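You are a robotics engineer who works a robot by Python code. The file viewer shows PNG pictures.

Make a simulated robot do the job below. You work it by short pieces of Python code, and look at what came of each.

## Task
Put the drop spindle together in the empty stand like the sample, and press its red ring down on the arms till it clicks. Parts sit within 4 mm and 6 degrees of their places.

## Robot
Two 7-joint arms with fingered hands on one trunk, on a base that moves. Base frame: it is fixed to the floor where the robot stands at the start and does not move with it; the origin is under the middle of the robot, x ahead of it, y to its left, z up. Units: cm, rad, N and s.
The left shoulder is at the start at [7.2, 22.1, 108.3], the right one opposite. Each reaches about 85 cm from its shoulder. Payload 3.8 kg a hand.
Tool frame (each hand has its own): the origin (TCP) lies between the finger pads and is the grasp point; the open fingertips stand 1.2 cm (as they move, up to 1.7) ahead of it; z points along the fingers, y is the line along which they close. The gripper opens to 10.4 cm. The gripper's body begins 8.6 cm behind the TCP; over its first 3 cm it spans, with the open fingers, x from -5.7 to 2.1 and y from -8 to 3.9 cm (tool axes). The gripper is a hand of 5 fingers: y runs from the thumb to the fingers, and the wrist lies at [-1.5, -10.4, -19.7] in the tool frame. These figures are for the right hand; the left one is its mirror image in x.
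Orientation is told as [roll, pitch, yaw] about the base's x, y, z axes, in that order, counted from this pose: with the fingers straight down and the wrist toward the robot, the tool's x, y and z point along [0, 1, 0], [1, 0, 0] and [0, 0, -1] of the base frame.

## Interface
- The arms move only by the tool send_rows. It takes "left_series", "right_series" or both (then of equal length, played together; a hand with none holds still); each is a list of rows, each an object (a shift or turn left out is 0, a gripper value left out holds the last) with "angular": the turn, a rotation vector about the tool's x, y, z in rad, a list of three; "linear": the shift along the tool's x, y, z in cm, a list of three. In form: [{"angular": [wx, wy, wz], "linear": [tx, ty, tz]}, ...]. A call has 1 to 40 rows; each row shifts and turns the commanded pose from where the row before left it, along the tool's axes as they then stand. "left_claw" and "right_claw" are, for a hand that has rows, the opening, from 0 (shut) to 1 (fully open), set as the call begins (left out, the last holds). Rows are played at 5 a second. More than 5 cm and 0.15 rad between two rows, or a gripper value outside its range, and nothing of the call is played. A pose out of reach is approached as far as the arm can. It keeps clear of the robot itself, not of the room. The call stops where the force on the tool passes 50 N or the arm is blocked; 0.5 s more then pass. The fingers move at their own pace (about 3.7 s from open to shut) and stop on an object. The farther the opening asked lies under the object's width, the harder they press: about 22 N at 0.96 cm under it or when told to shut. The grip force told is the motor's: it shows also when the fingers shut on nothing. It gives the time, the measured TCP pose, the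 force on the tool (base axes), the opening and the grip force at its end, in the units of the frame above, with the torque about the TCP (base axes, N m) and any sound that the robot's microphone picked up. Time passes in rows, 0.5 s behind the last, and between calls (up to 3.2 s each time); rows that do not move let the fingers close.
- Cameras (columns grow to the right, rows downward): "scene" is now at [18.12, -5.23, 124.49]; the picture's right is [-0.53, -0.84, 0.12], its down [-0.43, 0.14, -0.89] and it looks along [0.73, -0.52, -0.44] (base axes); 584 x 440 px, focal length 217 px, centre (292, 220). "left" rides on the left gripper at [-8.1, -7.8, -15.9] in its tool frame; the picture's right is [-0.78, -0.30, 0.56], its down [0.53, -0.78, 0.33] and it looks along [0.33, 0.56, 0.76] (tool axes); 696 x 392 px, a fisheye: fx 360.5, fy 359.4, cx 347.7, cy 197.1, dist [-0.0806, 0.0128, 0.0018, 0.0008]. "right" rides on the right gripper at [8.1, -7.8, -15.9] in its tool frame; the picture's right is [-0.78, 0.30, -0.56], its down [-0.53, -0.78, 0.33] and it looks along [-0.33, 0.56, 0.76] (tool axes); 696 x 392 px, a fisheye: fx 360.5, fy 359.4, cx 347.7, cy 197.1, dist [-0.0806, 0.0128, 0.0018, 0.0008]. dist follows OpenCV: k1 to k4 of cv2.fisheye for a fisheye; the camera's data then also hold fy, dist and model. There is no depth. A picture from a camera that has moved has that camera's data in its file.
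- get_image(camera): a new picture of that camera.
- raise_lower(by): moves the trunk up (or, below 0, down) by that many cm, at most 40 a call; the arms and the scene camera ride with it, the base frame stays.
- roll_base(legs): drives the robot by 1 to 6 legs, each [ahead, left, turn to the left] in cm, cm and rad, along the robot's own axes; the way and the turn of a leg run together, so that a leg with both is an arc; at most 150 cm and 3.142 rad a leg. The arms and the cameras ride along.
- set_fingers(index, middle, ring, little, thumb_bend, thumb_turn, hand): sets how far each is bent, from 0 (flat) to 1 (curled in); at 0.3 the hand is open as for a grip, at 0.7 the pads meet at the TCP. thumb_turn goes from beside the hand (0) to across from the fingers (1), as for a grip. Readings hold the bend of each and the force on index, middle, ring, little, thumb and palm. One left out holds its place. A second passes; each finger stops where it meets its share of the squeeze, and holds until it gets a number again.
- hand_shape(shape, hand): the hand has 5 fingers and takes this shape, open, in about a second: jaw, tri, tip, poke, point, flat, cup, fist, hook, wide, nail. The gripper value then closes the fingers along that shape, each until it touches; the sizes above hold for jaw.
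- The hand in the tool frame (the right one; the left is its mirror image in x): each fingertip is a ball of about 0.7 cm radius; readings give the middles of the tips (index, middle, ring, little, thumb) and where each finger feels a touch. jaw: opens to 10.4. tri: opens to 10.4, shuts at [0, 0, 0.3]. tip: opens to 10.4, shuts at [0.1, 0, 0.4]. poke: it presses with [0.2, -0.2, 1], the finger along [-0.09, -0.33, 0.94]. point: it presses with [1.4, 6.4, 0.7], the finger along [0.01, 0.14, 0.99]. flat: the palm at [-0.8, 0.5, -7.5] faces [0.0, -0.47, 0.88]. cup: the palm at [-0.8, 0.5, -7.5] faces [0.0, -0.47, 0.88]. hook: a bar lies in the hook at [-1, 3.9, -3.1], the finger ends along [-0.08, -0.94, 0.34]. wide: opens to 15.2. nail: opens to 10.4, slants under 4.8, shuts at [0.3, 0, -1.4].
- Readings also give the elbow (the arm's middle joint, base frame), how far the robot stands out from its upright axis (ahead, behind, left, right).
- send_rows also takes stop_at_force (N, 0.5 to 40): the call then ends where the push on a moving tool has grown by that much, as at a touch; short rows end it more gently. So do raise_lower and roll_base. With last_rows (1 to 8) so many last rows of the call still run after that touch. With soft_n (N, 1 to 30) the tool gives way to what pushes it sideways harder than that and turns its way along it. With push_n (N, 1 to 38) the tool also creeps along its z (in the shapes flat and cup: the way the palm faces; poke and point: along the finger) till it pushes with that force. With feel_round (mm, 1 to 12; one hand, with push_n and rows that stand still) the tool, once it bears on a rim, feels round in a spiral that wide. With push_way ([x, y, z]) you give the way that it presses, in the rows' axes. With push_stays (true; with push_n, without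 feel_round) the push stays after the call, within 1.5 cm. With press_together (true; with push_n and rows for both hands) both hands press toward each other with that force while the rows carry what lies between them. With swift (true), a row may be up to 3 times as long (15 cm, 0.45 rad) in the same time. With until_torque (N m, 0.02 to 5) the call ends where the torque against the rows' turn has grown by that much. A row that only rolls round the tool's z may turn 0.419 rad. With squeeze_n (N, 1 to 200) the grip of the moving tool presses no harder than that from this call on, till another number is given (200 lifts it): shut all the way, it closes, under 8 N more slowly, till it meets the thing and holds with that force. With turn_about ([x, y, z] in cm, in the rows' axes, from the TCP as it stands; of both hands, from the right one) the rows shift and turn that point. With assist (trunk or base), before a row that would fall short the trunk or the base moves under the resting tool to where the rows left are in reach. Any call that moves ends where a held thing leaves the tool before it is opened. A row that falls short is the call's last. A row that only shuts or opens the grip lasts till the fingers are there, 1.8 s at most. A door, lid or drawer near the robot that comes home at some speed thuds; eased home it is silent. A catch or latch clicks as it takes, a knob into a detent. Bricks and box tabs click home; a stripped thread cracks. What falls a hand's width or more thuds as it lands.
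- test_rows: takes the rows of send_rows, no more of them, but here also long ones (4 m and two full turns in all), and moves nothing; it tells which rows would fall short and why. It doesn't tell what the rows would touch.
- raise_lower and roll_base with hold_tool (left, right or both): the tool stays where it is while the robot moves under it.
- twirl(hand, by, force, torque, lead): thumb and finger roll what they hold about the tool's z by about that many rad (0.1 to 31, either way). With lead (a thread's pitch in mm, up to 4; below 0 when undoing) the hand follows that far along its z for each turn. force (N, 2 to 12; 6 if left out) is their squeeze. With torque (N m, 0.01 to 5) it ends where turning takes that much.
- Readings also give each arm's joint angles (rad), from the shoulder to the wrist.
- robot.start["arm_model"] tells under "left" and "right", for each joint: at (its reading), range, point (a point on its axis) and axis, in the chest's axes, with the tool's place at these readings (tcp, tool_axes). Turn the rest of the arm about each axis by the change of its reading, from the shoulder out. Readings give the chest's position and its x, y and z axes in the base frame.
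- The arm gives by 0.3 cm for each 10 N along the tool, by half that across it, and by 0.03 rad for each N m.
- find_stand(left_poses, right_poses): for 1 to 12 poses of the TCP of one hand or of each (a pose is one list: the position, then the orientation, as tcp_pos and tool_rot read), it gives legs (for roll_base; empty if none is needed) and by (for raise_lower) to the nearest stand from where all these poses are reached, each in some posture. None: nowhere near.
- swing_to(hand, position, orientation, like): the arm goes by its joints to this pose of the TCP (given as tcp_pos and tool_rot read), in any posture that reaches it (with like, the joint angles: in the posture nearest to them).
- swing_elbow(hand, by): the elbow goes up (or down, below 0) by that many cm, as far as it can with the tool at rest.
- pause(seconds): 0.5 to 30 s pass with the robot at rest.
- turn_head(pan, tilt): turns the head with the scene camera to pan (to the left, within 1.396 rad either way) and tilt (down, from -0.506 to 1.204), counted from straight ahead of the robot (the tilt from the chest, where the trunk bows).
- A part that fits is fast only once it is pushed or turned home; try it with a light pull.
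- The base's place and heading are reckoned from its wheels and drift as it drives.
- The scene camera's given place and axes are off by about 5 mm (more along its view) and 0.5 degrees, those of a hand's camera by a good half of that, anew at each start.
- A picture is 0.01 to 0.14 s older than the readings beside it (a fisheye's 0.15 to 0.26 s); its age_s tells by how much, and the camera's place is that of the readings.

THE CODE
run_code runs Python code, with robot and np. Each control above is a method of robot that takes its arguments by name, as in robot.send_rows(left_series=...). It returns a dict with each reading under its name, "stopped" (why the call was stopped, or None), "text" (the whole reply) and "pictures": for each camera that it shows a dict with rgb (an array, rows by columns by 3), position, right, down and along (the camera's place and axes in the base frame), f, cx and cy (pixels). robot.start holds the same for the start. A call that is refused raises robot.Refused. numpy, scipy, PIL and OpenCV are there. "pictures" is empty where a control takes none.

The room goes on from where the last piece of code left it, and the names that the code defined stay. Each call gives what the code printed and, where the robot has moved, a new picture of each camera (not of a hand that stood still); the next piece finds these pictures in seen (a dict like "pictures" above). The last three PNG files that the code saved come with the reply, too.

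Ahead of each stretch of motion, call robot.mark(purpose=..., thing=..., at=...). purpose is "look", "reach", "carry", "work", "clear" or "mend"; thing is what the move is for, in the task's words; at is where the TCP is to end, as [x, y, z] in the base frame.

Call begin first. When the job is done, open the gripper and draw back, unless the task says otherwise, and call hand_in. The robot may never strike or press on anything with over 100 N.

Request:
begin()

```text
The code runs in /workdir/runs/start0.
time_s: 0.0
left_tcp_pos: [57.8, -4.93, 108.55]
left_tool_rot: [0.002, 0.0, 0.0]
left_contact_force: [-0.5, -0.1, -0.6]
left_ft_torque: [0.0, -0.02, 0.0]
left_grip_width: 10.37
left_finger_force: 0.0
left_shape: jaw
left_bend: [0.3, 0.3, 0.3, 0.3, 0.3, 0.97]
left_finger forces: [0.0, 0.0, 0.0, 0.0, 0.1, 0.1]
left_fingertips: [[-0.53, 5.79, 0.32], [1.05, 5.91, 0.38], [2.78, 5.98, 0.08], [4.27, 5.64, -1.91], [0.0, -5.89, 0.21]]
left_joint angles: [1.614, -0.093, -0.691, 1.379, 0.435, -2.005, 0.784]
left_elbow: [36.29, 17.48, 105.58]
right_tcp_pos: [36.58, -44.62, 114.83]
right_tool_rot: [0.001, 0.001, 0.0]
right_contact_force: [-0.2, 0.8, 0.7]
right_ft_torque: [-0.02, -0.01, 0.01]
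right_grip_width: 10.36
right_finger_force: 0.1
right_shape: jaw
right_bend: [0.3, 0.3, 0.3, 0.3, 0.3, 0.97]
right_finger forces: [0.1, 0.1, 0.0, 0.0, 0.1, 0.0]
right_fingertips: [[0.56, 5.78, 0.26], [-1.11, 5.84, 0.41], [-2.77, 5.88, 0.01], [-4.34, 5.73, -1.96], [0.06, -5.92, 0.24]]
right_joint angles: [0.517, 1.405, 0.731, 1.929, 1.552, -1.981, 0.267]
right_elbow: [9.82, -51.16, 106.13]
trunk travel left (down, up): [-16.8, 28.8]
robot x, y, heading: [0.05, -0.3, -0.003]
stands out: [65.5, 31.6, 29.0, 57.5]
chest position: [3.32, -0.04, 109.2]
chest axes: [[0.9763, 0.0, -0.2164], [0.0, 1.0, 0.0001], [0.2164, -0.0001, 0.9763]]
head pan, tilt: [-0.569, 0.272]
at 0 s; pictures: scene, right, left
```

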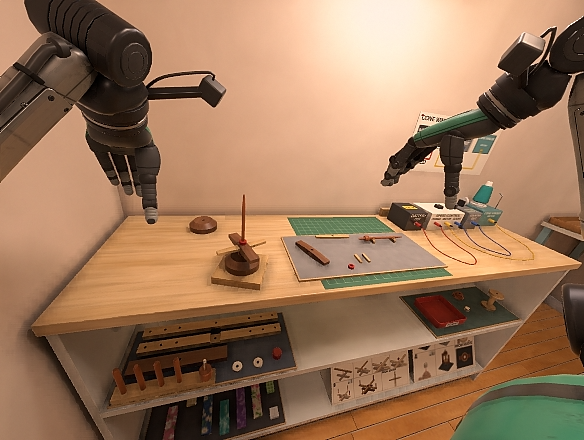

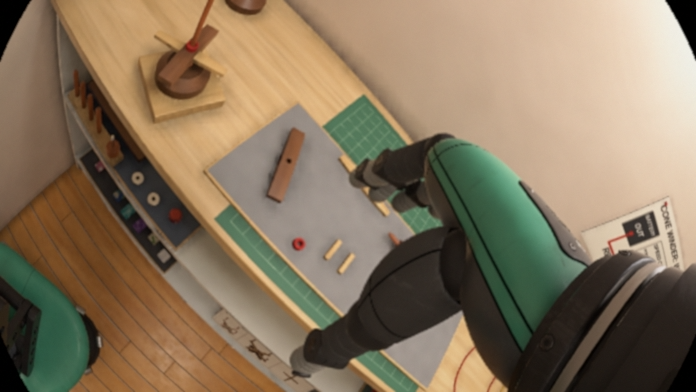

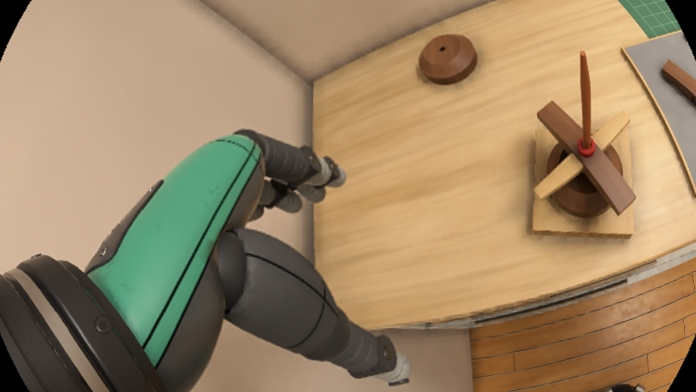

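```python
import cv2, os, json
from PIL import Image
S=robot.start
print(S.keys())
for k,v in S['pictures'].items():
    print(k,{a:(b if a!='rgb' else b.shape) for a,b in v.items()})
def crop(p,box,name,sc=4):
    im=Image.fromarray(p['rgb'] if isinstance(p,dict) else p).crop(box)
    im=im.resize((im.width*sc,im.height*sc),Image.LANCZOS); im.save(name)
P0=S['pictures']
crop(P0['scene'],(180,180,460,310),'a.png',5)
crop(P0['right'],(120,0,440,300),'b.png',4)
crop(P0['left'],(400,20,696,260),'c.png',4)
print(json.dumps(S['arm_model'],default=lambda x:np.array(x).tolist()))
```

```text
dict_keys(['stopped', 'text', 'time_s', 'left_tcp_pos', 'left_tool_rot', 'left_contact_force', 'left_ft_torque', 'left_grip_width', 'left_finger_force', 'left_shape', 'left_bend', 'left_finger forces', 'left_fingertips', 'left_joint angles', 'left_elbow', 'right_tcp_pos', 'right_tool_rot', 'right_contact_force', 'right_ft_torque', 'right_grip_width', 'right_finger_force', 'right_shape', 'right_bend', 'right_finger forces', 'right_fingertips', 'right_joint angles', 'right_elbow', 'trunk travel left (down, up)', 'robot x, y, heading', 'stands out', 'chest position', 'chest axes', 'head pan, tilt', 'pictures', 'arm_model'])
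scene {'position': array([ 18.12,  -5.23, 124.49]), 'right': array([-0.5254, -0.8429,  0.1163]), 'down': array([-0.4293,  0.1446, -0.8915]), 'along': array([ 0.7346, -0.5183, -0.4378]), 'f': 216.9, 'cx': 292.0, 'cy': 220.0, 'age_s': 0.036, 'rgb': (440, 584, 3)}
right {'position': array([ 28.79, -36.67, 130.72]), 'right': array([ 0.2971, -0.7765,  0.5557]), 'down': array([-0.7762, -0.5353, -0.333 ]), 'along': array([ 0.5562, -0.3324, -0.7617]), 'f': 360.5, 'cx': 347.7, 'cy': 197.1, 'fy': 359.4, 'dist': array([-0.0806,  0.0128,  0.0018,  0.0008]), 'model': 'fisheye', 'age_s': 0.228, 'rgb': (392, 696, 3)}
left {'position': array([ 49.93, -12.93, 124.43]), 'right': array([-0.2966, -0.7762, -0.5564]), 'down': array([-0.7781,  0.5341, -0.3304]), 'along': array([ 0.5537,  0.3349, -0.7625]), 'f': 360.5, 'cx': 347.7, 'cy': 197.1, 'fy': 359.4, 'dist': array([-0.0806,  0.0128,  0.0018,  0.0008]), 'model': 'fisheye', 'age_s': 0.173, 'rgb': (392, 696, 3)}
{"left": {"at": [1.61513, -0.09268, -0.6915, 1.37951, 0.43546, -2.00469, 0.78453], "range": [[-1.15192, 2.96706], [-0.40143, 2.56563], [-2.56563, 2.56563], [0.03491, 2.51327], [-2.86234, 2.86234], [-2.00713, 2.00713], [-3.00197, 3.00197]], "point": [[3.97, 15.22, 0.02], [3.97, 22.13, 0.02], [12.68, 21.31, 0.41], [32.74, 17.54, 3.58], [36.7, 10.91, 11.27], [38.88, -3.39, 28.25], [43.06, -3.38, 24.68]], "axis": [[0.0, -1.0, 0.0001], [-0.0446, 0.0001, 0.999], [-0.9947, 0.0926, -0.0444], [-0.0428, -0.7671, -0.6401], [-0.0975, 0.6409, -0.7614], [-0.4582, -0.7081, -0.5373], [-0.7606, -0.0004, 0.6492]], "slides": [false, false, false, false, false, false, false], "tcp": [53.35, -4.88, 11.26], "tool_axes": [[-0.0006, 1.0, -0.0001], [0.9762, 0.0006, 0.2168], [0.2168, 0.0001, -0.9762]]}, "right": {"at": [0.51732, 1.40464, 0.73077, 1.92824, 1.5516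, -1.98043, 0.26634], "range": [[-1.15192, 2.96706], [-0.40143, 2.56563], [-2.56563, 2.56563], [0.03491, 2.51327], [-2.86234, 2.86234], [-2.00713, 2.00713], [-3.00197, 3.00197]], "point": [[3.96, -15.19, 0.02], [3.96, -22.09, 0.02], [4.68, -30.74, -1.23], [7.3, -51.22, -1.39], [10.72, -51.53, 8.96], [16.8, -46.14, 29.73], [20.98, -46.14, 26.16]], "axis": [[0.0, -1.0, 0.0001], [-0.869, 0.0, -0.4948], [0.0818, -0.9863, -0.1436], [-0.9434, -0.1231, 0.3079], [0.2725, 0.2417, 0.9313], [0.1709, -0.9647, 0.2004], [0.76, -0.0003, -0.6499]], "slides": [false, false, false, false, false, false, false], "tcp": [31.26, -44.65, 12.73], "tool_axes": [[0.0001, 1.0, -0.0004], [0.9764, 0.0, 0.2159], [0.2159, -0.0004, -0.9764]]}}
at 0 s; pictures: a.png, b.png, c.png
```

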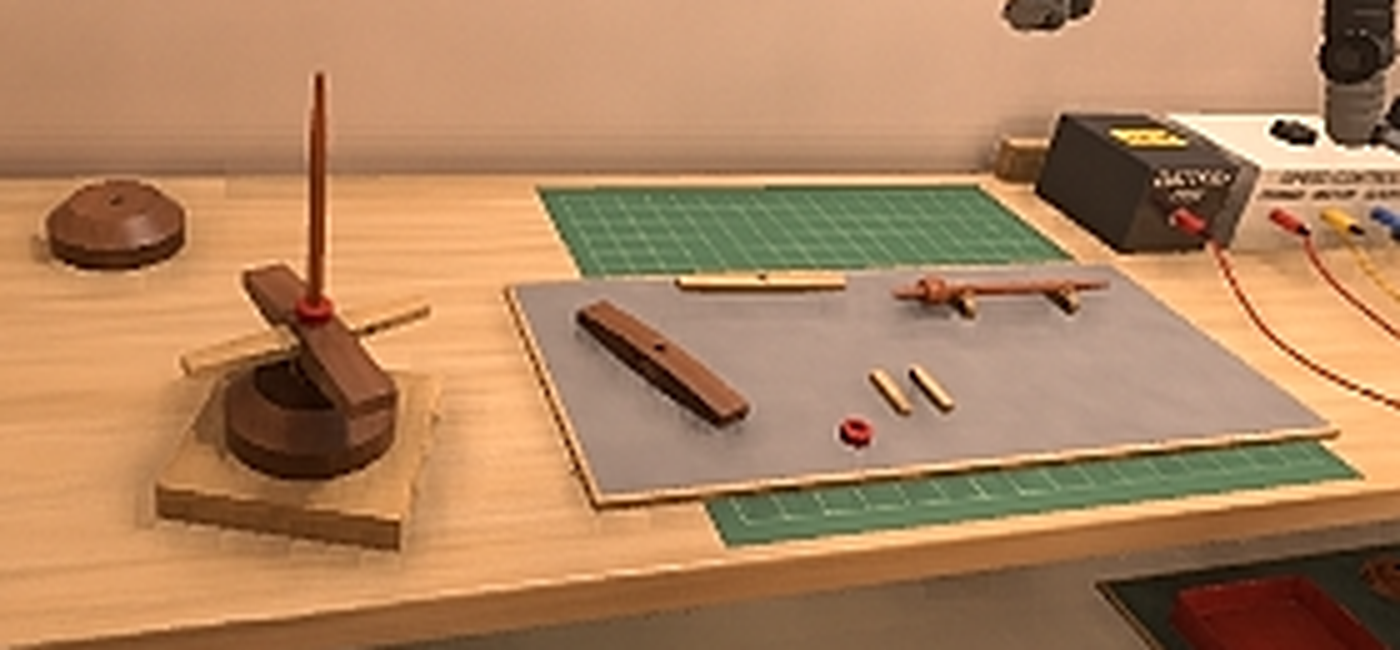

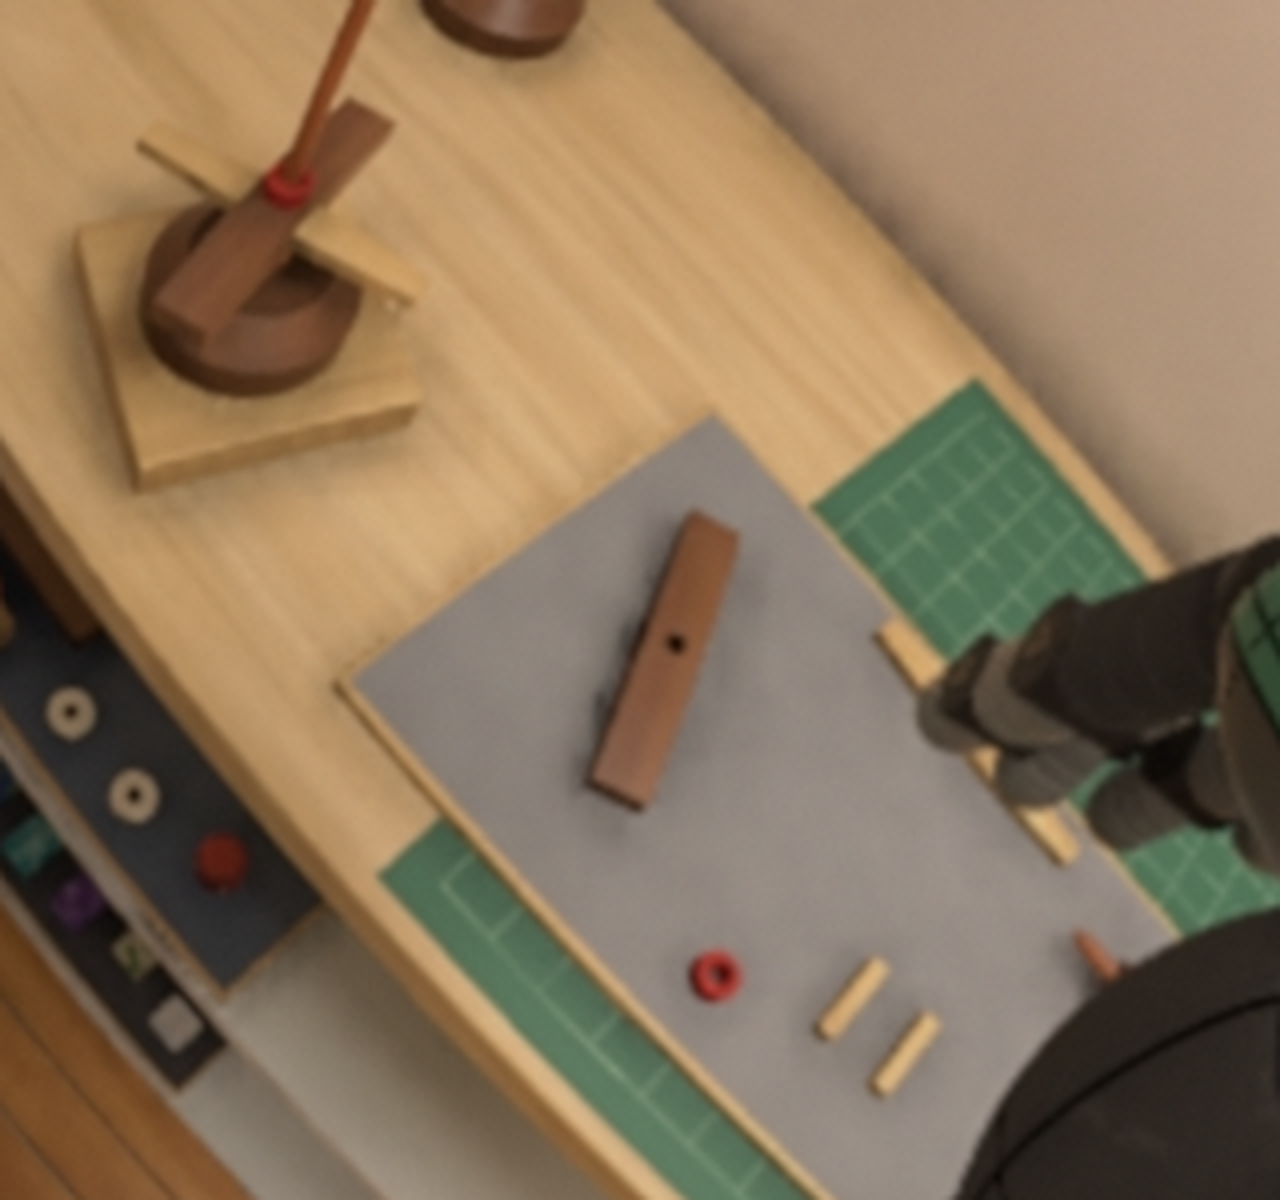

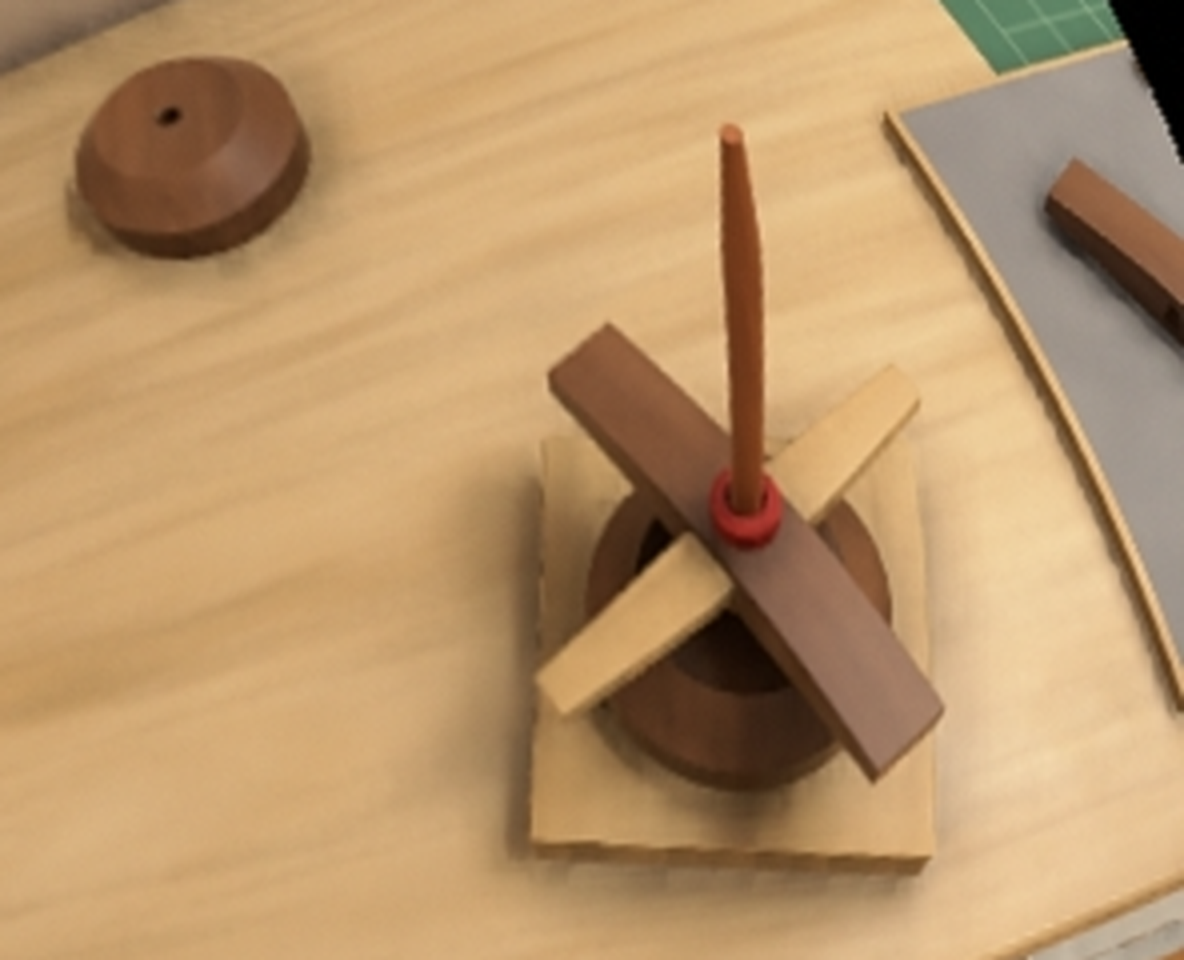

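```python
from scipy.spatial.transform import Rotation as Rot
np.set_printoptions(precision=2,suppress=True,linewidth=150)
def camR(p): 
    M=np.array([p['right'],p['down'],p['along']]).T
    u,s,vt=np.linalg.svd(M); return u@vt
def ray(p,u,v):
    if p.get('model')=='fisheye':
        K=np.array([[p['f'],0,p['cx']],[0,p['fy'],p['cy']],[0,0,1]])
        x=(u-p['cx'])/p['f']; y=(v-p['cy'])/p['fy']; td=np.hypot(x,y); k=p['dist']; t=td
        for i in range(20):
            t-= (t*(1+k[0]*t**2+k[1]*t**4+k[2]*t**6+k[3]*t**8)-td)/(1+3*k[0]*t**2+5*k[1]*t**4+7*k[2]*t**6+9*k[3]*t**8)
        d=np.array([np.sin(t)*x/max(td,1e-9),np.sin(t)*y/max(td,1e-9),np.cos(t)])
    else:
        d=np.array([(u-p['cx'])/p['f'],(v-p['cy'])/p['f'],1.]); d/=np.linalg.norm(d)
    return np.array(p['position'],float),camR(p)@d
def proj(p,X):
    X=np.atleast_2d(X); c=(X-p['position'])@camR(p)
    if p.get('model')=='fisheye':
        r=np.hypot(c[:,0],c[:,1]); t=np.arctan2(r,c[:,2]); k=p['dist']
        td=t*(1+k[0]*t**2+k[1]*t**4+k[2]*t**6+k[3]*t**8); s=td/np.maximum(r,1e-9)
        return np.c_[p['cx']+p['f']*c[:,0]*s,p['cy']+p['fy']*c[:,1]*s]
    return np.c_[p['cx']+p['f']*c[:,0]/c[:,2],p['cy']+p['f']*c[:,1]/c[:,2]]
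def tri(*obs):
    A=np.zeros((3,3));b=np.zeros(3);R=[]
    for p,u,v in obs:
        o,d=ray(p,u,v);M=np.eye(3)-np.outer(d,d);A+=M;b+=M@o;R.append((o,M))
    X=np.linalg.solve(A,b); return X,[round(float(np.linalg.norm(M@(X-o))),2) for o,M in R]
def onz(p,u,v,z):
    o,d=ray(p,u,v); return o+d*(z-o[2])/d[2]
sc=lambda x,y:(P0['scene'],180+x/5-.5,180+y/5-.5)
rr=lambda x,y:(P0['right'],120+x/4-.5,y/4-.5)
ll=lambda x,y:(P0['left'],400+x/4-.5,20+y/4-.5)
print('stand hole',tri(sc(117,200),ll(168,116)))
print('sample tip',tri(sc(320,73),ll(731,131)))
print('sample ring',tri(sc(315,305),ll(746,503),rr(291,180)))
print('mat corner far-left',tri(sc(505,287),ll(886,112),rr(713,412)))
print('mat corner near-left',tri(sc(597,500),rr(338,682)))
print('thick hole',tri(sc(659,347),rr(676,643)))
print('ring',tri(sc(857,428),rr(719,973)))
print('green corner',tri(sc(537,187),rr(977,378)))
print('green corner2',tri(sc(727,546),rr(380,876)))
print('thin end',tri(sc(678,280),rr(888,625)))
print('thin end',tri(sc(845,280),rr(1072,852)))
print('shaft tip',tri(sc(893,294),rr(1080,935)))
print('base corner',tri(sc(402,518),rr(140,463),ll(932,856)))
print('base corner',tri(sc(157,484),rr(77,230),ll(532,842)))
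```

```text
stand hole (array([ 88.29, -18.59,  88.74]), [0.64, 0.64])
sample tip (array([ 61.08, -22.27, 107.69]), [0.56, 0.56])
sample ring (array([ 61.53, -22.69,  94.88]), [0.76, 0.51, 0.31])
mat corner far-left (array([ 72.68, -40.92,  85.84]), [0.92, 0.69, 0.43])
mat corner near-left (array([ 52.22, -34.45,  85.31]), [0.46, 0.46])
thick hole (array([ 60.5 , -44.33,  87.23]), [0.48, 0.48])
ring (array([ 50.1 , -51.45,  86.37]), [0.37, 0.37])
green corner (array([ 87.5 , -51.74,  84.57]), [0.49, 0.49])
green corner2 (array([ 47.16, -39.36,  84.6 ]), [0.39, 0.39])
thin end (array([ 68.58, -52.3 ,  85.87]), [0.48, 0.48])
thin end (array([ 63.66, -64.08,  86.32]), [0.29, 0.29])
shaft tip (array([ 60.01, -65.29,  86.85]), [0.43, 0.43])
base corner (array([ 53.16, -23.93,  87.78]), [0.7, 0.23, 0.5])
base corner (array([ 60.17, -14.49,  87.34]), [0.82, 0.36, 0.5])
at 0 s; pictures: none, as the robot has not moved
```

```python
def ortho(p,z,xr,yr,s=10,grid=5):
    xs=np.arange(xr[1],xr[0],-1/s); ys=np.arange(yr[1],yr[0],-1/s)
    Y,X=np.meshgrid(ys,xs); pts=np.c_[X.ravel(),Y.ravel(),np.full(X.size,z)]
    uv=proj(p,pts).astype(np.float32)
    beh=((pts-p['position'])@np.array(p['along']))<0.5
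    uv[beh]=-10
    im=cv2.remap(p['rgb'],uv[:,0].reshape(X.shape),uv[:,1].reshape(X.shape),cv2.INTER_CUBIC)
    im=np.ascontiguousarray(im)
    if grid:
        ov=im.copy()
        for x in np.arange(np.ceil(xr[0]/grid)*grid,xr[1],grid):
            r=int(round((xr[1]-x)*s)); cv2.line(ov,(0,r),(im.shape[1],r),(0,255,255),1); cv2.putText(im,f'{x:g}',(2,r-2),0,0.4,(0,0,255),1);cv2.putText(ov,f'{x:g}',(2,r-2),0,0.4,(0,0,255),1)
        for y in np.arange(np.ceil(yr[0]/grid)*grid,yr[1],grid):
            c=int(round((yr[1]-y)*s)); cv2.line(ov,(c,0),(c,im.shape[0]),(0,255,255),1); cv2.putText(im,f'{y:g}',(c+2,12),0,0.4,(0,0,255),1);cv2.putText(ov,f'{y:g}',(c+2,12),0,0.4,(0,0,255),1)
        im=cv2.addWeighted(im,.75,ov,.25,0)
    return im
def save(a,n): Image.fromarray(a).save(n)
save(ortho(P0['scene'],85.3,(0,115),(-130,30),8,10),'a.png')
save(ortho(P0['right'],86,(35,85),(-85,-25),20),'b.png')
crop(P0['scene'],(285,222,405,282),'c.png',11)
```

```text
at 0 s; pictures: a.png, b.png, c.png
```

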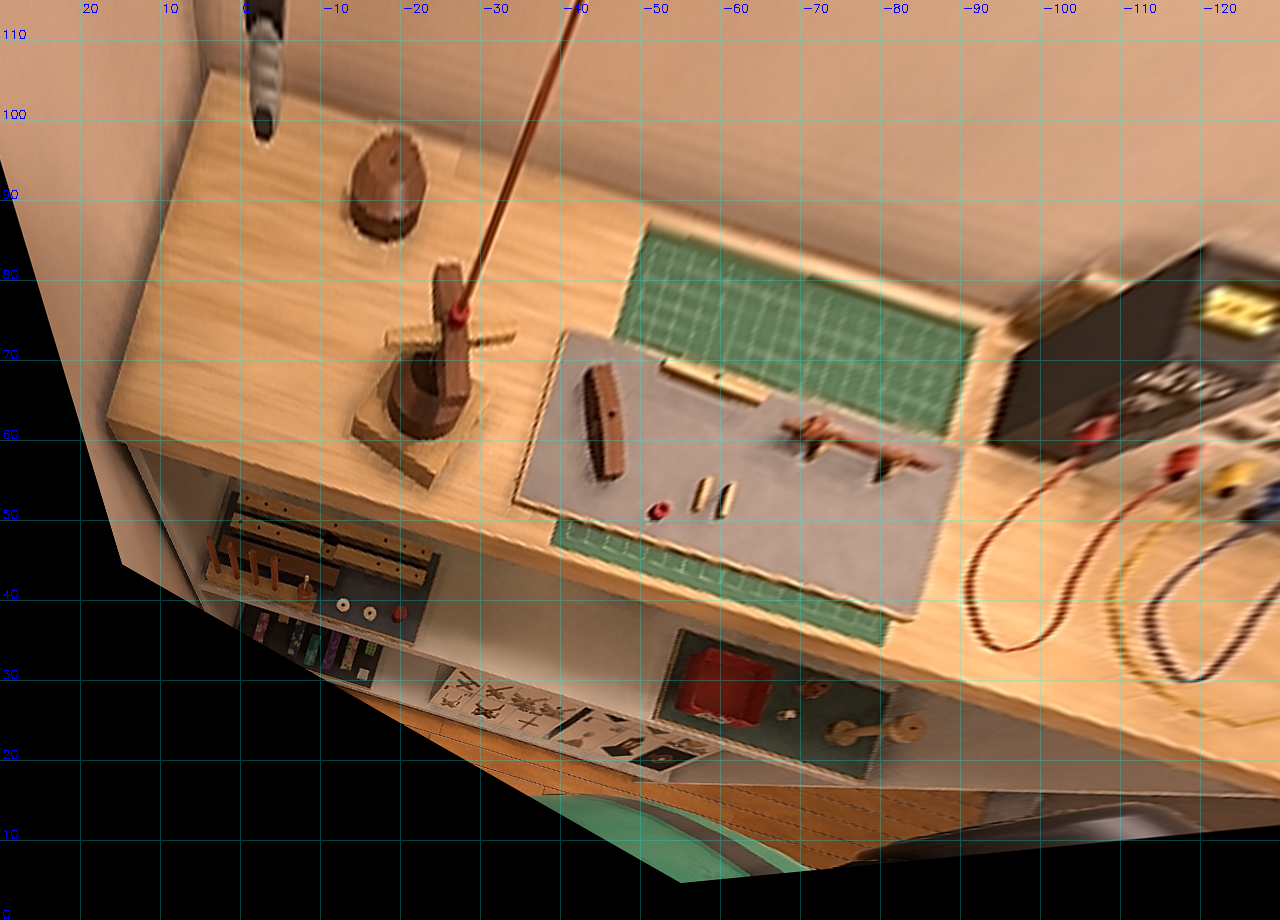

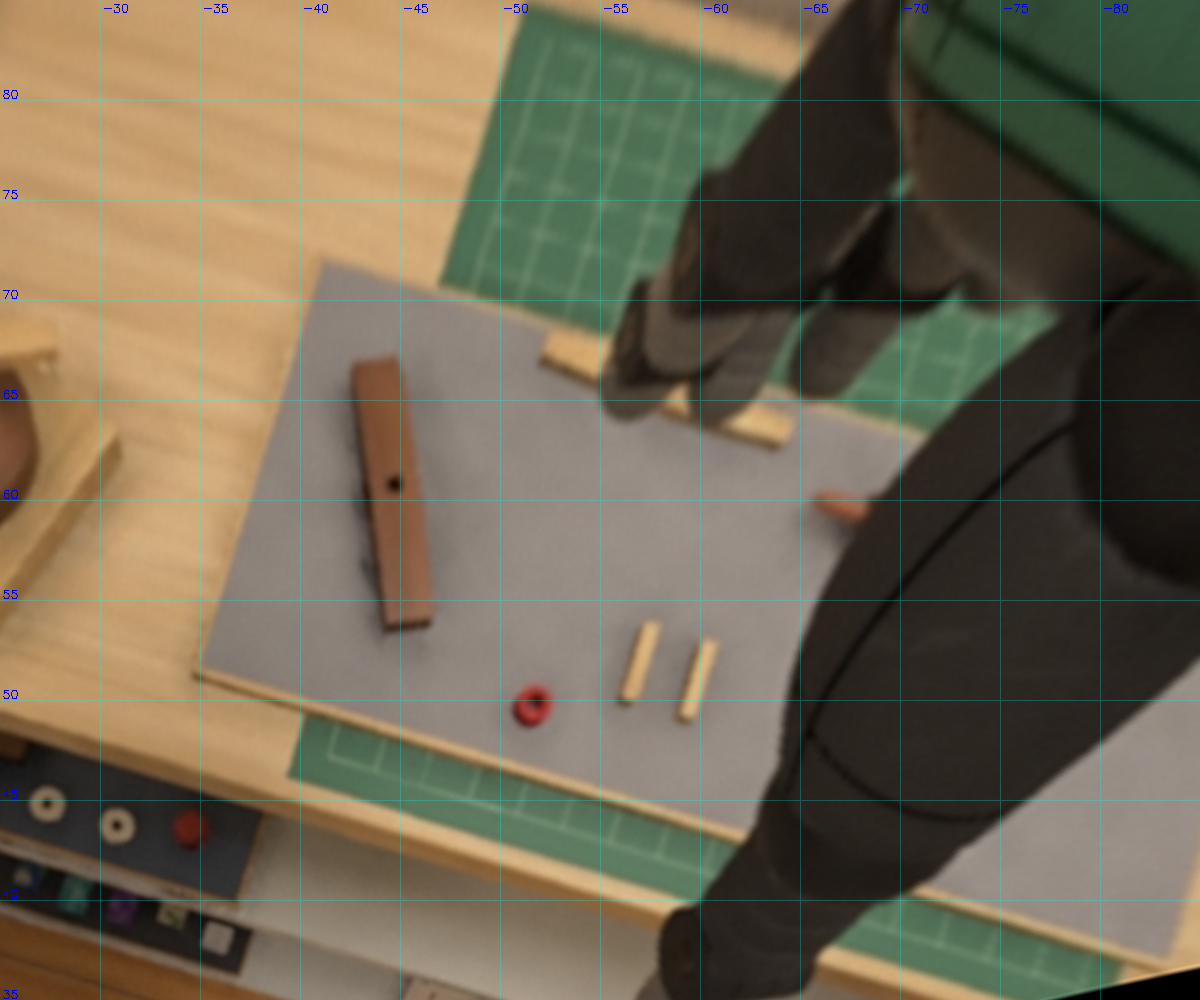

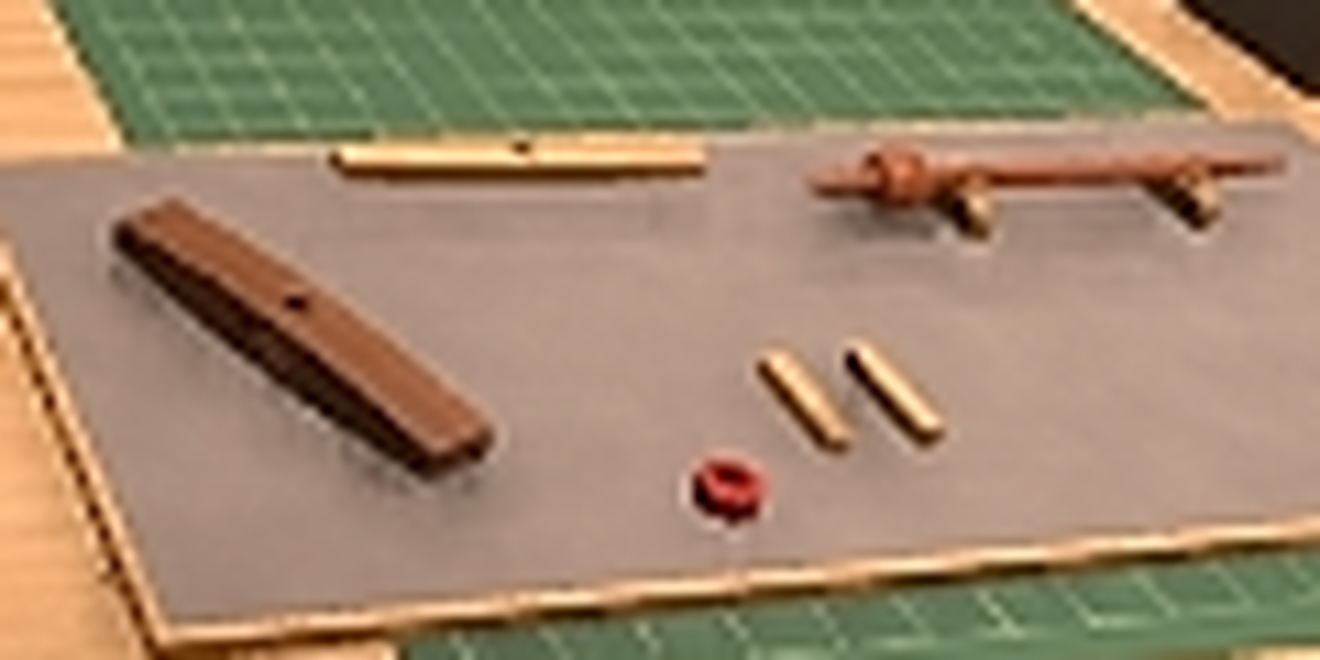

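```python
from scipy.optimize import least_squares
AM=S['arm_model']
R0=np.array([[0,1,0],[1,0,0],[0,0,-1.]]).T
def rpy2R(r): return Rot.from_euler('xyz',r).as_matrix()@R0
def R2rpy(R): return Rot.from_matrix(R@R0.T).as_euler('xyz')
def rv(v): return Rot.from_rotvec(v).as_matrix()
def fk(h,q):
    m=AM[h]; R=np.eye(3); t=np.zeros(3); pts=[]
    for i in range(7):
        a=np.array(m['axis'][i]); a/=np.linalg.norm(a); p=np.array(m['point'][i]); pts.append(R@p+t)
        Ri=cv2.Rodrigues(a*(q[i]-m['at'][i]))[0]; t=t+R@(p-Ri@p); R=R@Ri
    return R@np.array(m['tcp'])+t, R@np.array(m['tool_axes']).T, np.array(pts)
def ik(h,p,R,chest,q0=None,w=0.02):
    cp,cR=chest; pl=cR.T@(np.array(p)-cp); Rl=cR.T@R
    rg=np.array(AM[h]['range']); q0=np.array(AM[h]['at'] if q0 is None else q0); q0=np.clip(q0,rg[:,0]+.02,rg[:,1]-.02)
    def f(q):
        a,B,_=fk(h,q); return np.r_[a-pl,20*cv2.Rodrigues(B@Rl.T)[0].ravel(),w*(q-q0)]
    s=least_squares(f,q0,bounds=(rg[:,0]+.01,rg[:,1]-.01),max_nfev=60)
    return s.x,np.linalg.norm(s.fun[:6]),fk(h,s.x)[2]@cR.T+cp
def chest_of(r): return np.array(r['chest position']),np.array(r['chest axes']).T
c=chest_of(S); a,B,pts=fk('left',S['left_joint angles']); print(c[1]@a+c[0],R2rpy(c[1]@B))
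for uv in [(100,345),(92,365),(60,295),(30,265),(0,245),(85,390)]:
    print(uv,onz(P0['right'],*uv,10),onz(P0['right'],*uv,25))
# table edges
for uv in [(32,327),(128,216),(583,263),(300,291)]: print(onz(P0['scene'],*uv,84.8))
for uv in [(313,82),(313,200),(470,321),(470,390)]: print(onz(P0['left'],*uv,84.8),onz(P0['left'],*uv,0))
for uv in [(78,165),(0,228)]: print(onz(P0['right'],*uv,0))
crop(P0['left'],(620,30,696,130),'a.png',10)
crop(P0['scene'],(205,185,275,295),'b.png',10)
crop(P0['right'],(130,0,240,130),'c.png',9)
```

```text
[ 57.85  -4.91 108.59] [0. 0. 0.]
(100, 345) [ 14.39 -28.03  10.  ] [ 16.18 -29.1   25.  ]
(92, 365) [  6.33 -28.02  10.  ] [  9.12 -29.09  25.  ]
(60, 295) [20.72 -8.24 10.  ] [ 21.72 -11.77  25.  ]
(30, 265) [22.04  6.98 10.  ] [22.88  1.56 25.  ]
(0, 245) [19.62 21.96 10.  ] [20.76 14.67 25.  ]
(85, 390) [ -3.54 -28.71  10.  ] [  0.48 -29.7   25.  ]
[63.1  16.76 84.8 ]
[106.94   3.84  84.8 ]
[  13.33 -145.5    84.8 ]
[ 49.57 -32.7   84.8 ]
[106.2    2.64  84.8 ] [226.6   35.95   0.  ]
[82.02 10.15 84.8 ] [150.69  59.53   0.  ]
[55.12 -4.02 84.8 ] [66.24 15.04  0.  ]
[47.48 -1.   84.8 ] [42.23 24.54  0.  ]
[64.8  15.26  0.  ]
[23.93 30.66  0.  ]
at 0 s; pictures: a.png, b.png, c.png
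```

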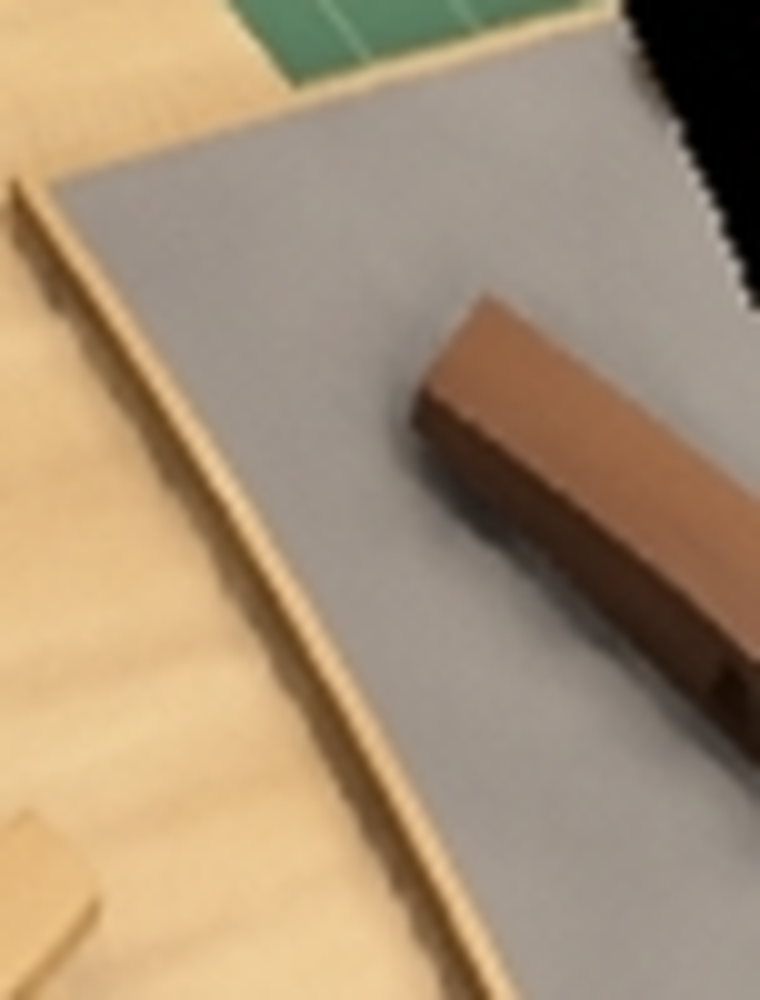

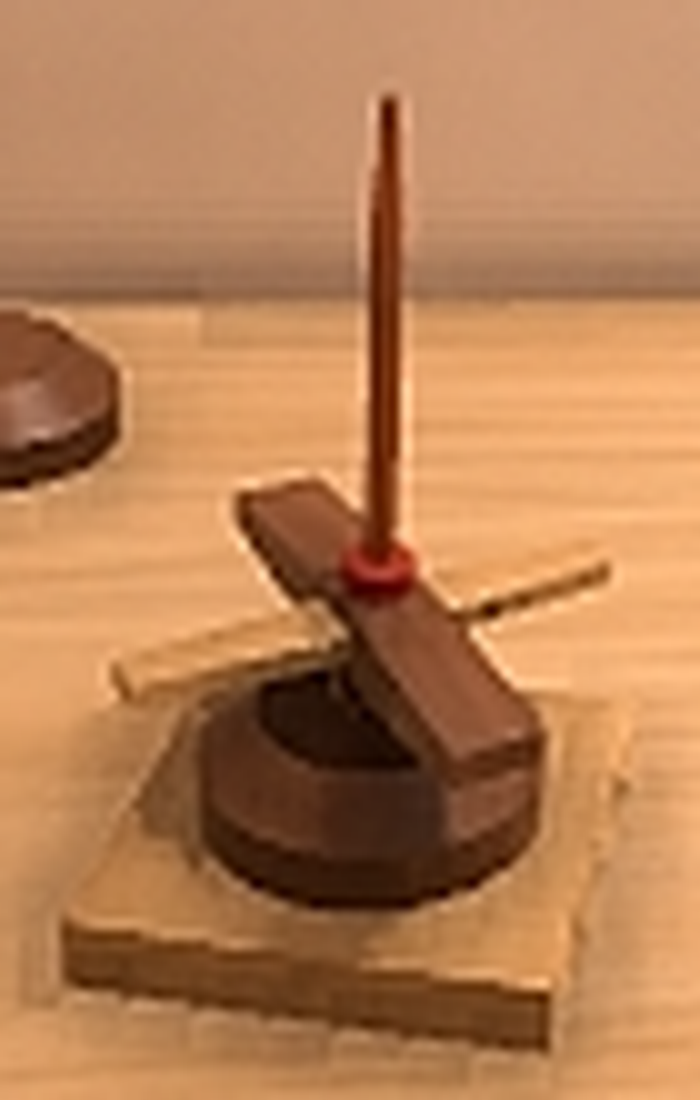

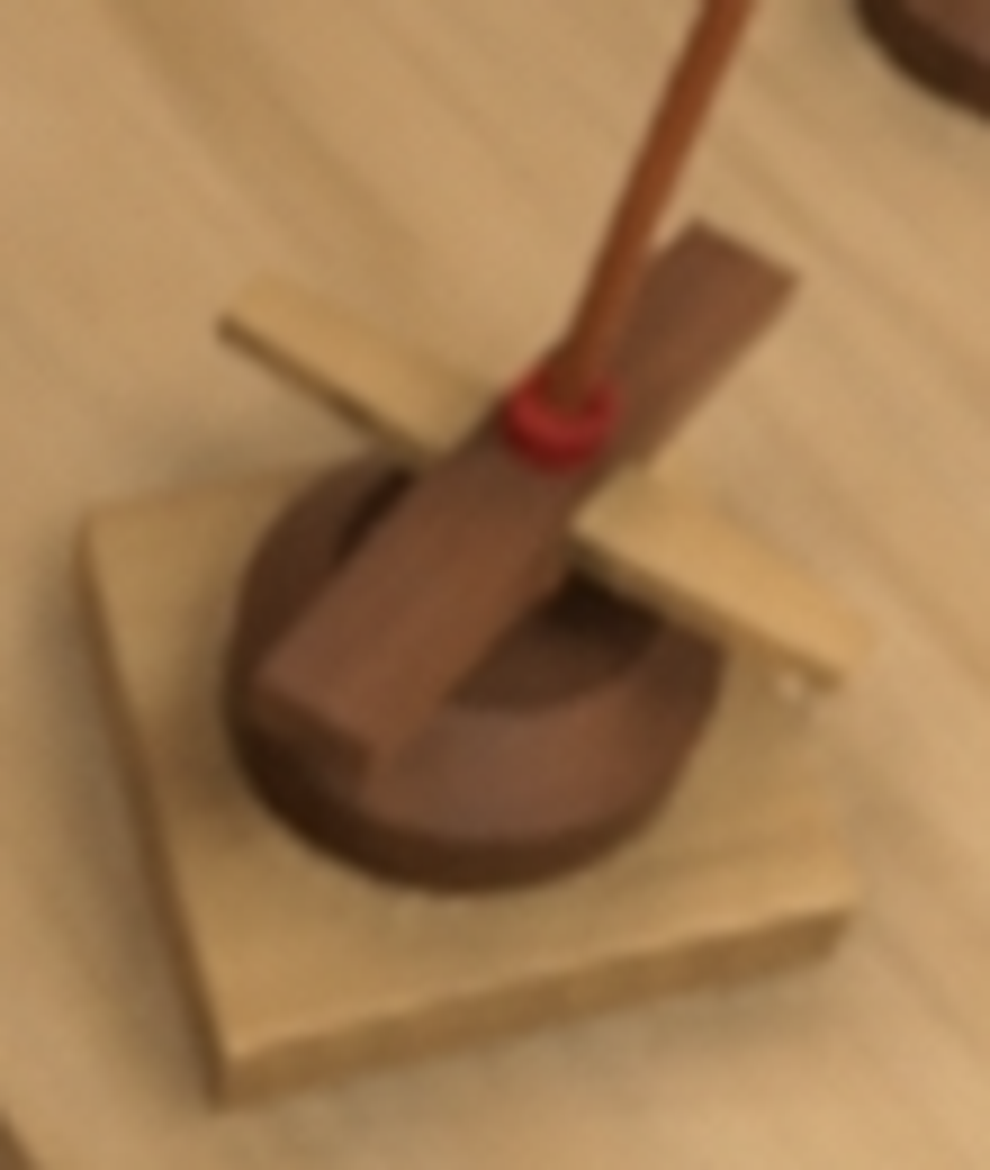

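```python
TH=-0.30
def Rz(a): return rv([0,0,a])
def Rx(a): return rv([a,0,0])
def Ry(a): return rv([0,a,0])
def T2B(n,t,z): return Rz(TH)@np.array([n,t,z],float)
def B2T(p): return (Rz(-TH)@np.array(p,float).T).T
d=np.radians
def down(yaw): return Rz(yaw)@R0
def shakeL(yaw): return Rz(yaw)@np.array([[0,0,-1],[0,1,0],[1,0,0.]]).T
print(B2T([88.3,-18.2,88.5]),B2T([61.2,-22.4,107.6]),B2T([57.4,-74,87]),B2T([106.5,3.2,85]),B2T([63,16.7,85]))
keys=[('left','shaft',[57.4,-74,87],down(TH)),
('left','ins',[88.3,-18.2,96],shakeL(TH-d(45))),
('left','thick',[64.5,-43.9,87],down(d(-83))),
('left','crossHi',[89.5,-14.4,107],down(TH-d(20))),
('left','crossLo',[89.5,-14.4,92],down(TH-d(20))),
('left','ring',[50.1,-51.5,86.5],down(TH-d(40))@Ry(d(-25))),
('right','thin',[64.8,-62,86.5],down(d(-21))),
('right','thinIn',[61,-48.5,87],down(d(7)))]
def stand_chest(n,t,hd,dz,pitch=0.218): 
    return T2B(n,t,0)+Rz(TH+hd)@np.array([3.3,0,109.2+dz]),Rz(TH+hd)@Ry(pitch)
for n,t,hd,dz in [(22,-28,0,0),(22,-28,0,12),(24,-30,0,12),(24,-26,-.15,12),(24,-30,0,20)]:
    print(n,t,hd,dz); c=stand_chest(n,t,hd,dz)
    for h,nm,p,R in keys:
        q0=[1.0,0.6,-0.6,1.3,0,-1.,0] if h=='left' else [1.0,0.6,0.6,1.3,0,-1,0]
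        q,e,pts=ik(h,p,R,c,q0)
        print('  ',nm,round(e,2),q,'elb',B2T(pts[3]),'wr',B2T(pts[5]))
print(robot.find_stand(left_poses=[list(map(float,list(p)+list(R2rpy(R)))) for h,n,p,R in keys if h=='left'],right_poses=[list(map(float,list(p)+list(R2rpy(R)))) for h,n,p,R in keys if h=='right']))
```

```text
[89.73  8.71 88.5 ] [ 65.09  -3.31 107.6 ] [ 76.7  -53.73  87.  ] [100.8   34.53  85.  ] [55.25 34.57 85.  ]
22 -28 0 0
   shaft 0.98 [ 1.74 -0.39 -1.57  0.93  0.89 -1.38  1.39] elb [ 55.01 -19.75 107.09] wr [ 65.86 -50.83 106.56]
   ins 0.0 [ 0.5   0.33  0.34  1.64  1.09 -0.64  0.81] elb [39.45  4.65 82.96] wr [68.41 15.27 94.5 ]
   thick 0.0 [ 0.93  0.38 -0.51  1.81  1.03 -1.6  -0.35] elb [49.21  3.7  89.16] wr [ 71.69 -12.74 106.73]
   crossHi 0.0 [ 1.71  0.64 -0.45  0.81  0.95 -1.63 -0.43] elb [ 53.56  10.45 109.17] wr [ 80.47  17.68 126.73]
   crossLo 0.0 [ 1.28  0.73 -0.38  1.06  1.03 -1.42 -0.4 ] elb [50.17 12.77 99.79] wr [ 80.47  17.67 111.73]
   ring 0.0 [ 0.73  0.3  -0.65  2.12  0.85 -1.51  0.49] elb [45.05  1.1  84.68] wr [ 61.32 -20.26 103.74]
   thin 0.0 [ 0.88  0.33 -0.51  1.87  0.26 -1.74  0.63] elb [ 48.53 -58.12  87.81] wr [ 69.7  -40.88 106.22]
   thinIn 0.0 [ 0.91  0.29 -0.71  2.02  0.46 -1.7   0.5 ] elb [ 49.08 -56.61  87.81] wr [ 63.69 -33.96 106.72]
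22 -28 0 12
   shaft 1.6 [ 1.43 -0.39 -1.57  0.86  0.58 -1.25  1.41] elb [ 53.37 -19.75 111.21] wr [ 65.58 -49.98 106.6 ]
   ins 0.0 [ 0.4   0.37  0.23  1.39  1.68 -0.43  0.22] elb [37.03  5.28 94.37] wr [68.41 15.27 94.5 ]
   thick 0.0 [ 0.76  0.44 -0.61  1.71  0.98 -1.33 -0.49] elb [45.23  4.96 98.3 ] wr [ 71.69 -12.74 106.73]
   crossHi 0.0 [ 1.35  0.72 -0.38  1.04  1.01 -1.47 -0.4 ] elb [ 50.9   12.52 113.18] wr [ 80.47  17.67 126.73]
   crossLo 0.0 [ 1.04  0.63 -0.23  1.01  0.92 -1.25 -0.52] elb [ 48.75  10.77 106.16] wr [ 80.47  17.68 111.73]
   ring 0.0 [ 0.59  0.43 -0.79  1.99  0.8  -1.16  0.37] elb [41.01  4.33 95.51] wr [ 61.32 -20.26 103.74]
   thin 0.0 [ 0.67  0.34 -0.56  1.77  0.15 -1.45  0.65] elb [ 43.66 -58.39  96.22] wr [ 69.7  -40.88 106.22]
   thinIn 0.0 [ 0.61  0.26 -0.7   1.92  0.25 -1.43  0.38] elb [ 42.22 -55.85  94.71] wr [ 63.69 -33.96 106.72]
24 -30 0 12
   shaft 0.0 [ 1.39 -0.38 -1.53  0.92  0.52 -1.35  1.4 ] elb [ 55.2  -21.43 110.33] wr [ 66.26 -52.23 106.72]
   ins 0.0 [ 0.35  0.39  0.29  1.42  1.72 -0.47  0.21] elb [37.5   3.92 94.24] wr [68.41 15.27 94.5 ]
   thick 0.0 [ 0.67  0.48 -0.54  1.81  0.98 -1.35 -0.5 ] elb [45.08  4.36 97.58] wr [ 71.69 -12.74 106.73]
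   crossHi 0.0 [ 1.3   0.8  -0.38  1.11  1.08 -1.48 -0.4 ] elb [ 51.07  12.38 112.87] wr [ 80.47  17.67 126.73]
   crossLo 0.0 [ 0.97  0.7  -0.2   1.08  0.98 -1.26 -0.53] elb [ 48.9   10.43 105.78] wr [ 80.47  17.68 111.73]
   ring 0.0 [ 0.51  0.5  -0.75  2.08  0.8  -1.17  0.37] elb [40.94  4.25 95.47] wr [ 61.32 -20.26 103.74]
   thin 0.0 [ 0.64  0.33 -0.6   1.83  0.11 -1.49  0.7 ] elb [ 45.01 -59.96  95.7 ] wr [ 69.7  -40.88 106.22]
   thinIn 0.0 [ 0.59  0.24 -0.75  1.96  0.19 -1.45  0.43] elb [ 43.71 -56.98  94.28] wr [ 63.69 -33.96 106.72]
24 -26 -0.15 12
   shaft 0.0 [ 1.39 -0.32 -1.49  0.9   0.5  -1.39  1.45] elb [ 57.12 -20.8  110.25] wr [ 66.26 -52.23 106.72]
   ins 0.0 [ 0.11  0.44  0.39  1.61  1.76 -0.34  0.28] elb [36.29  8.   94.21] wr [68.41 15.27 94.5 ]
   thick 0.0 [ 0.56  0.57 -0.46  1.92  0.94 -1.32 -0.37] elb [47.53  7.62 97.44] wr [ 71.69 -12.74 106.73]
   crossHi 0.0 [ 1.03  1.03 -0.21  1.37  1.17 -1.47 -0.24] elb [ 51.15  17.32 111.74] wr [ 80.46  17.67 126.73]
   crossLo 0.0 [ 0.67  0.95 -0.12  1.35  1.13 -1.18 -0.33] elb [ 48.03  16.57 106.13] wr [ 80.47  17.67 111.73]
   ring 0.0 [ 0.46  0.55 -0.72  2.14  0.7  -1.14  0.52] elb [44.66  6.99 95.7 ] wr [ 61.32 -20.26 103.74]
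   thin 0.0 [ 0.74  0.28 -0.69  1.72  0.18 -1.42  0.63] elb [ 42.96 -57.64  96.8 ] wr [ 69.7  -40.88 106.22]
   thinIn 0.0 [ 0.63  0.19 -0.78  1.89  0.26 -1.42  0.31] elb [ 40.8  -54.29  94.6 ] wr [ 63.69 -33.96 106.72]
24 -30 0 20
   shaft 0.85 [ 1.23 -0.39 -1.57  0.8   0.39 -1.18  1.43] elb [ 53.13 -21.75 114.68] wr [ 65.9  -51.05 106.74]
   ins 0.0 [ 0.41  0.33  0.29  1.14  2.06 -0.55 -0.27] elb [ 39.1    2.27 101.98] wr [68.41 15.28 94.5 ]
   thick 0.0 [ 0.63  0.51 -0.65  1.66  0.99 -1.14 -0.59] elb [ 43.82   4.71 105.05] wr [ 71.69 -12.74 106.73]
   crossHi 0.0 [ 1.11  0.79 -0.32  1.13  1.07 -1.34 -0.44] elb [ 49.43  12.2  117.17] wr [ 80.47  17.68 126.73]
   crossLo 0.0 [ 0.93  0.68 -0.3   0.94  1.06 -1.07 -0.62] elb [ 48.5    9.8  112.58] wr [ 80.47  17.68 111.73]
   ring 0.0 [ 0.48  0.52 -0.87  1.91  0.8  -0.94  0.29] elb [ 39.96   4.81 103.39] wr [ 61.32 -20.26 103.74]
   thin 0.0 [ 0.54  0.3  -0.6   1.68  0.02 -1.28  0.71] elb [ 42.5  -58.99 102.18] wr [ 69.7  -40.88 106.22]
   thinIn 0.0 [ 0.48  0.23 -0.76  1.81  0.11 -1.23  0.4 ] elb [ 40.68 -56.81 101.  ] wr [ 63.69 -33.96 106.72]
{'stopped': None, 'text': 'legs: None\nby: None', 'legs': None, 'by': None, 'pictures': {}}
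at 0 s; pictures: scene
```

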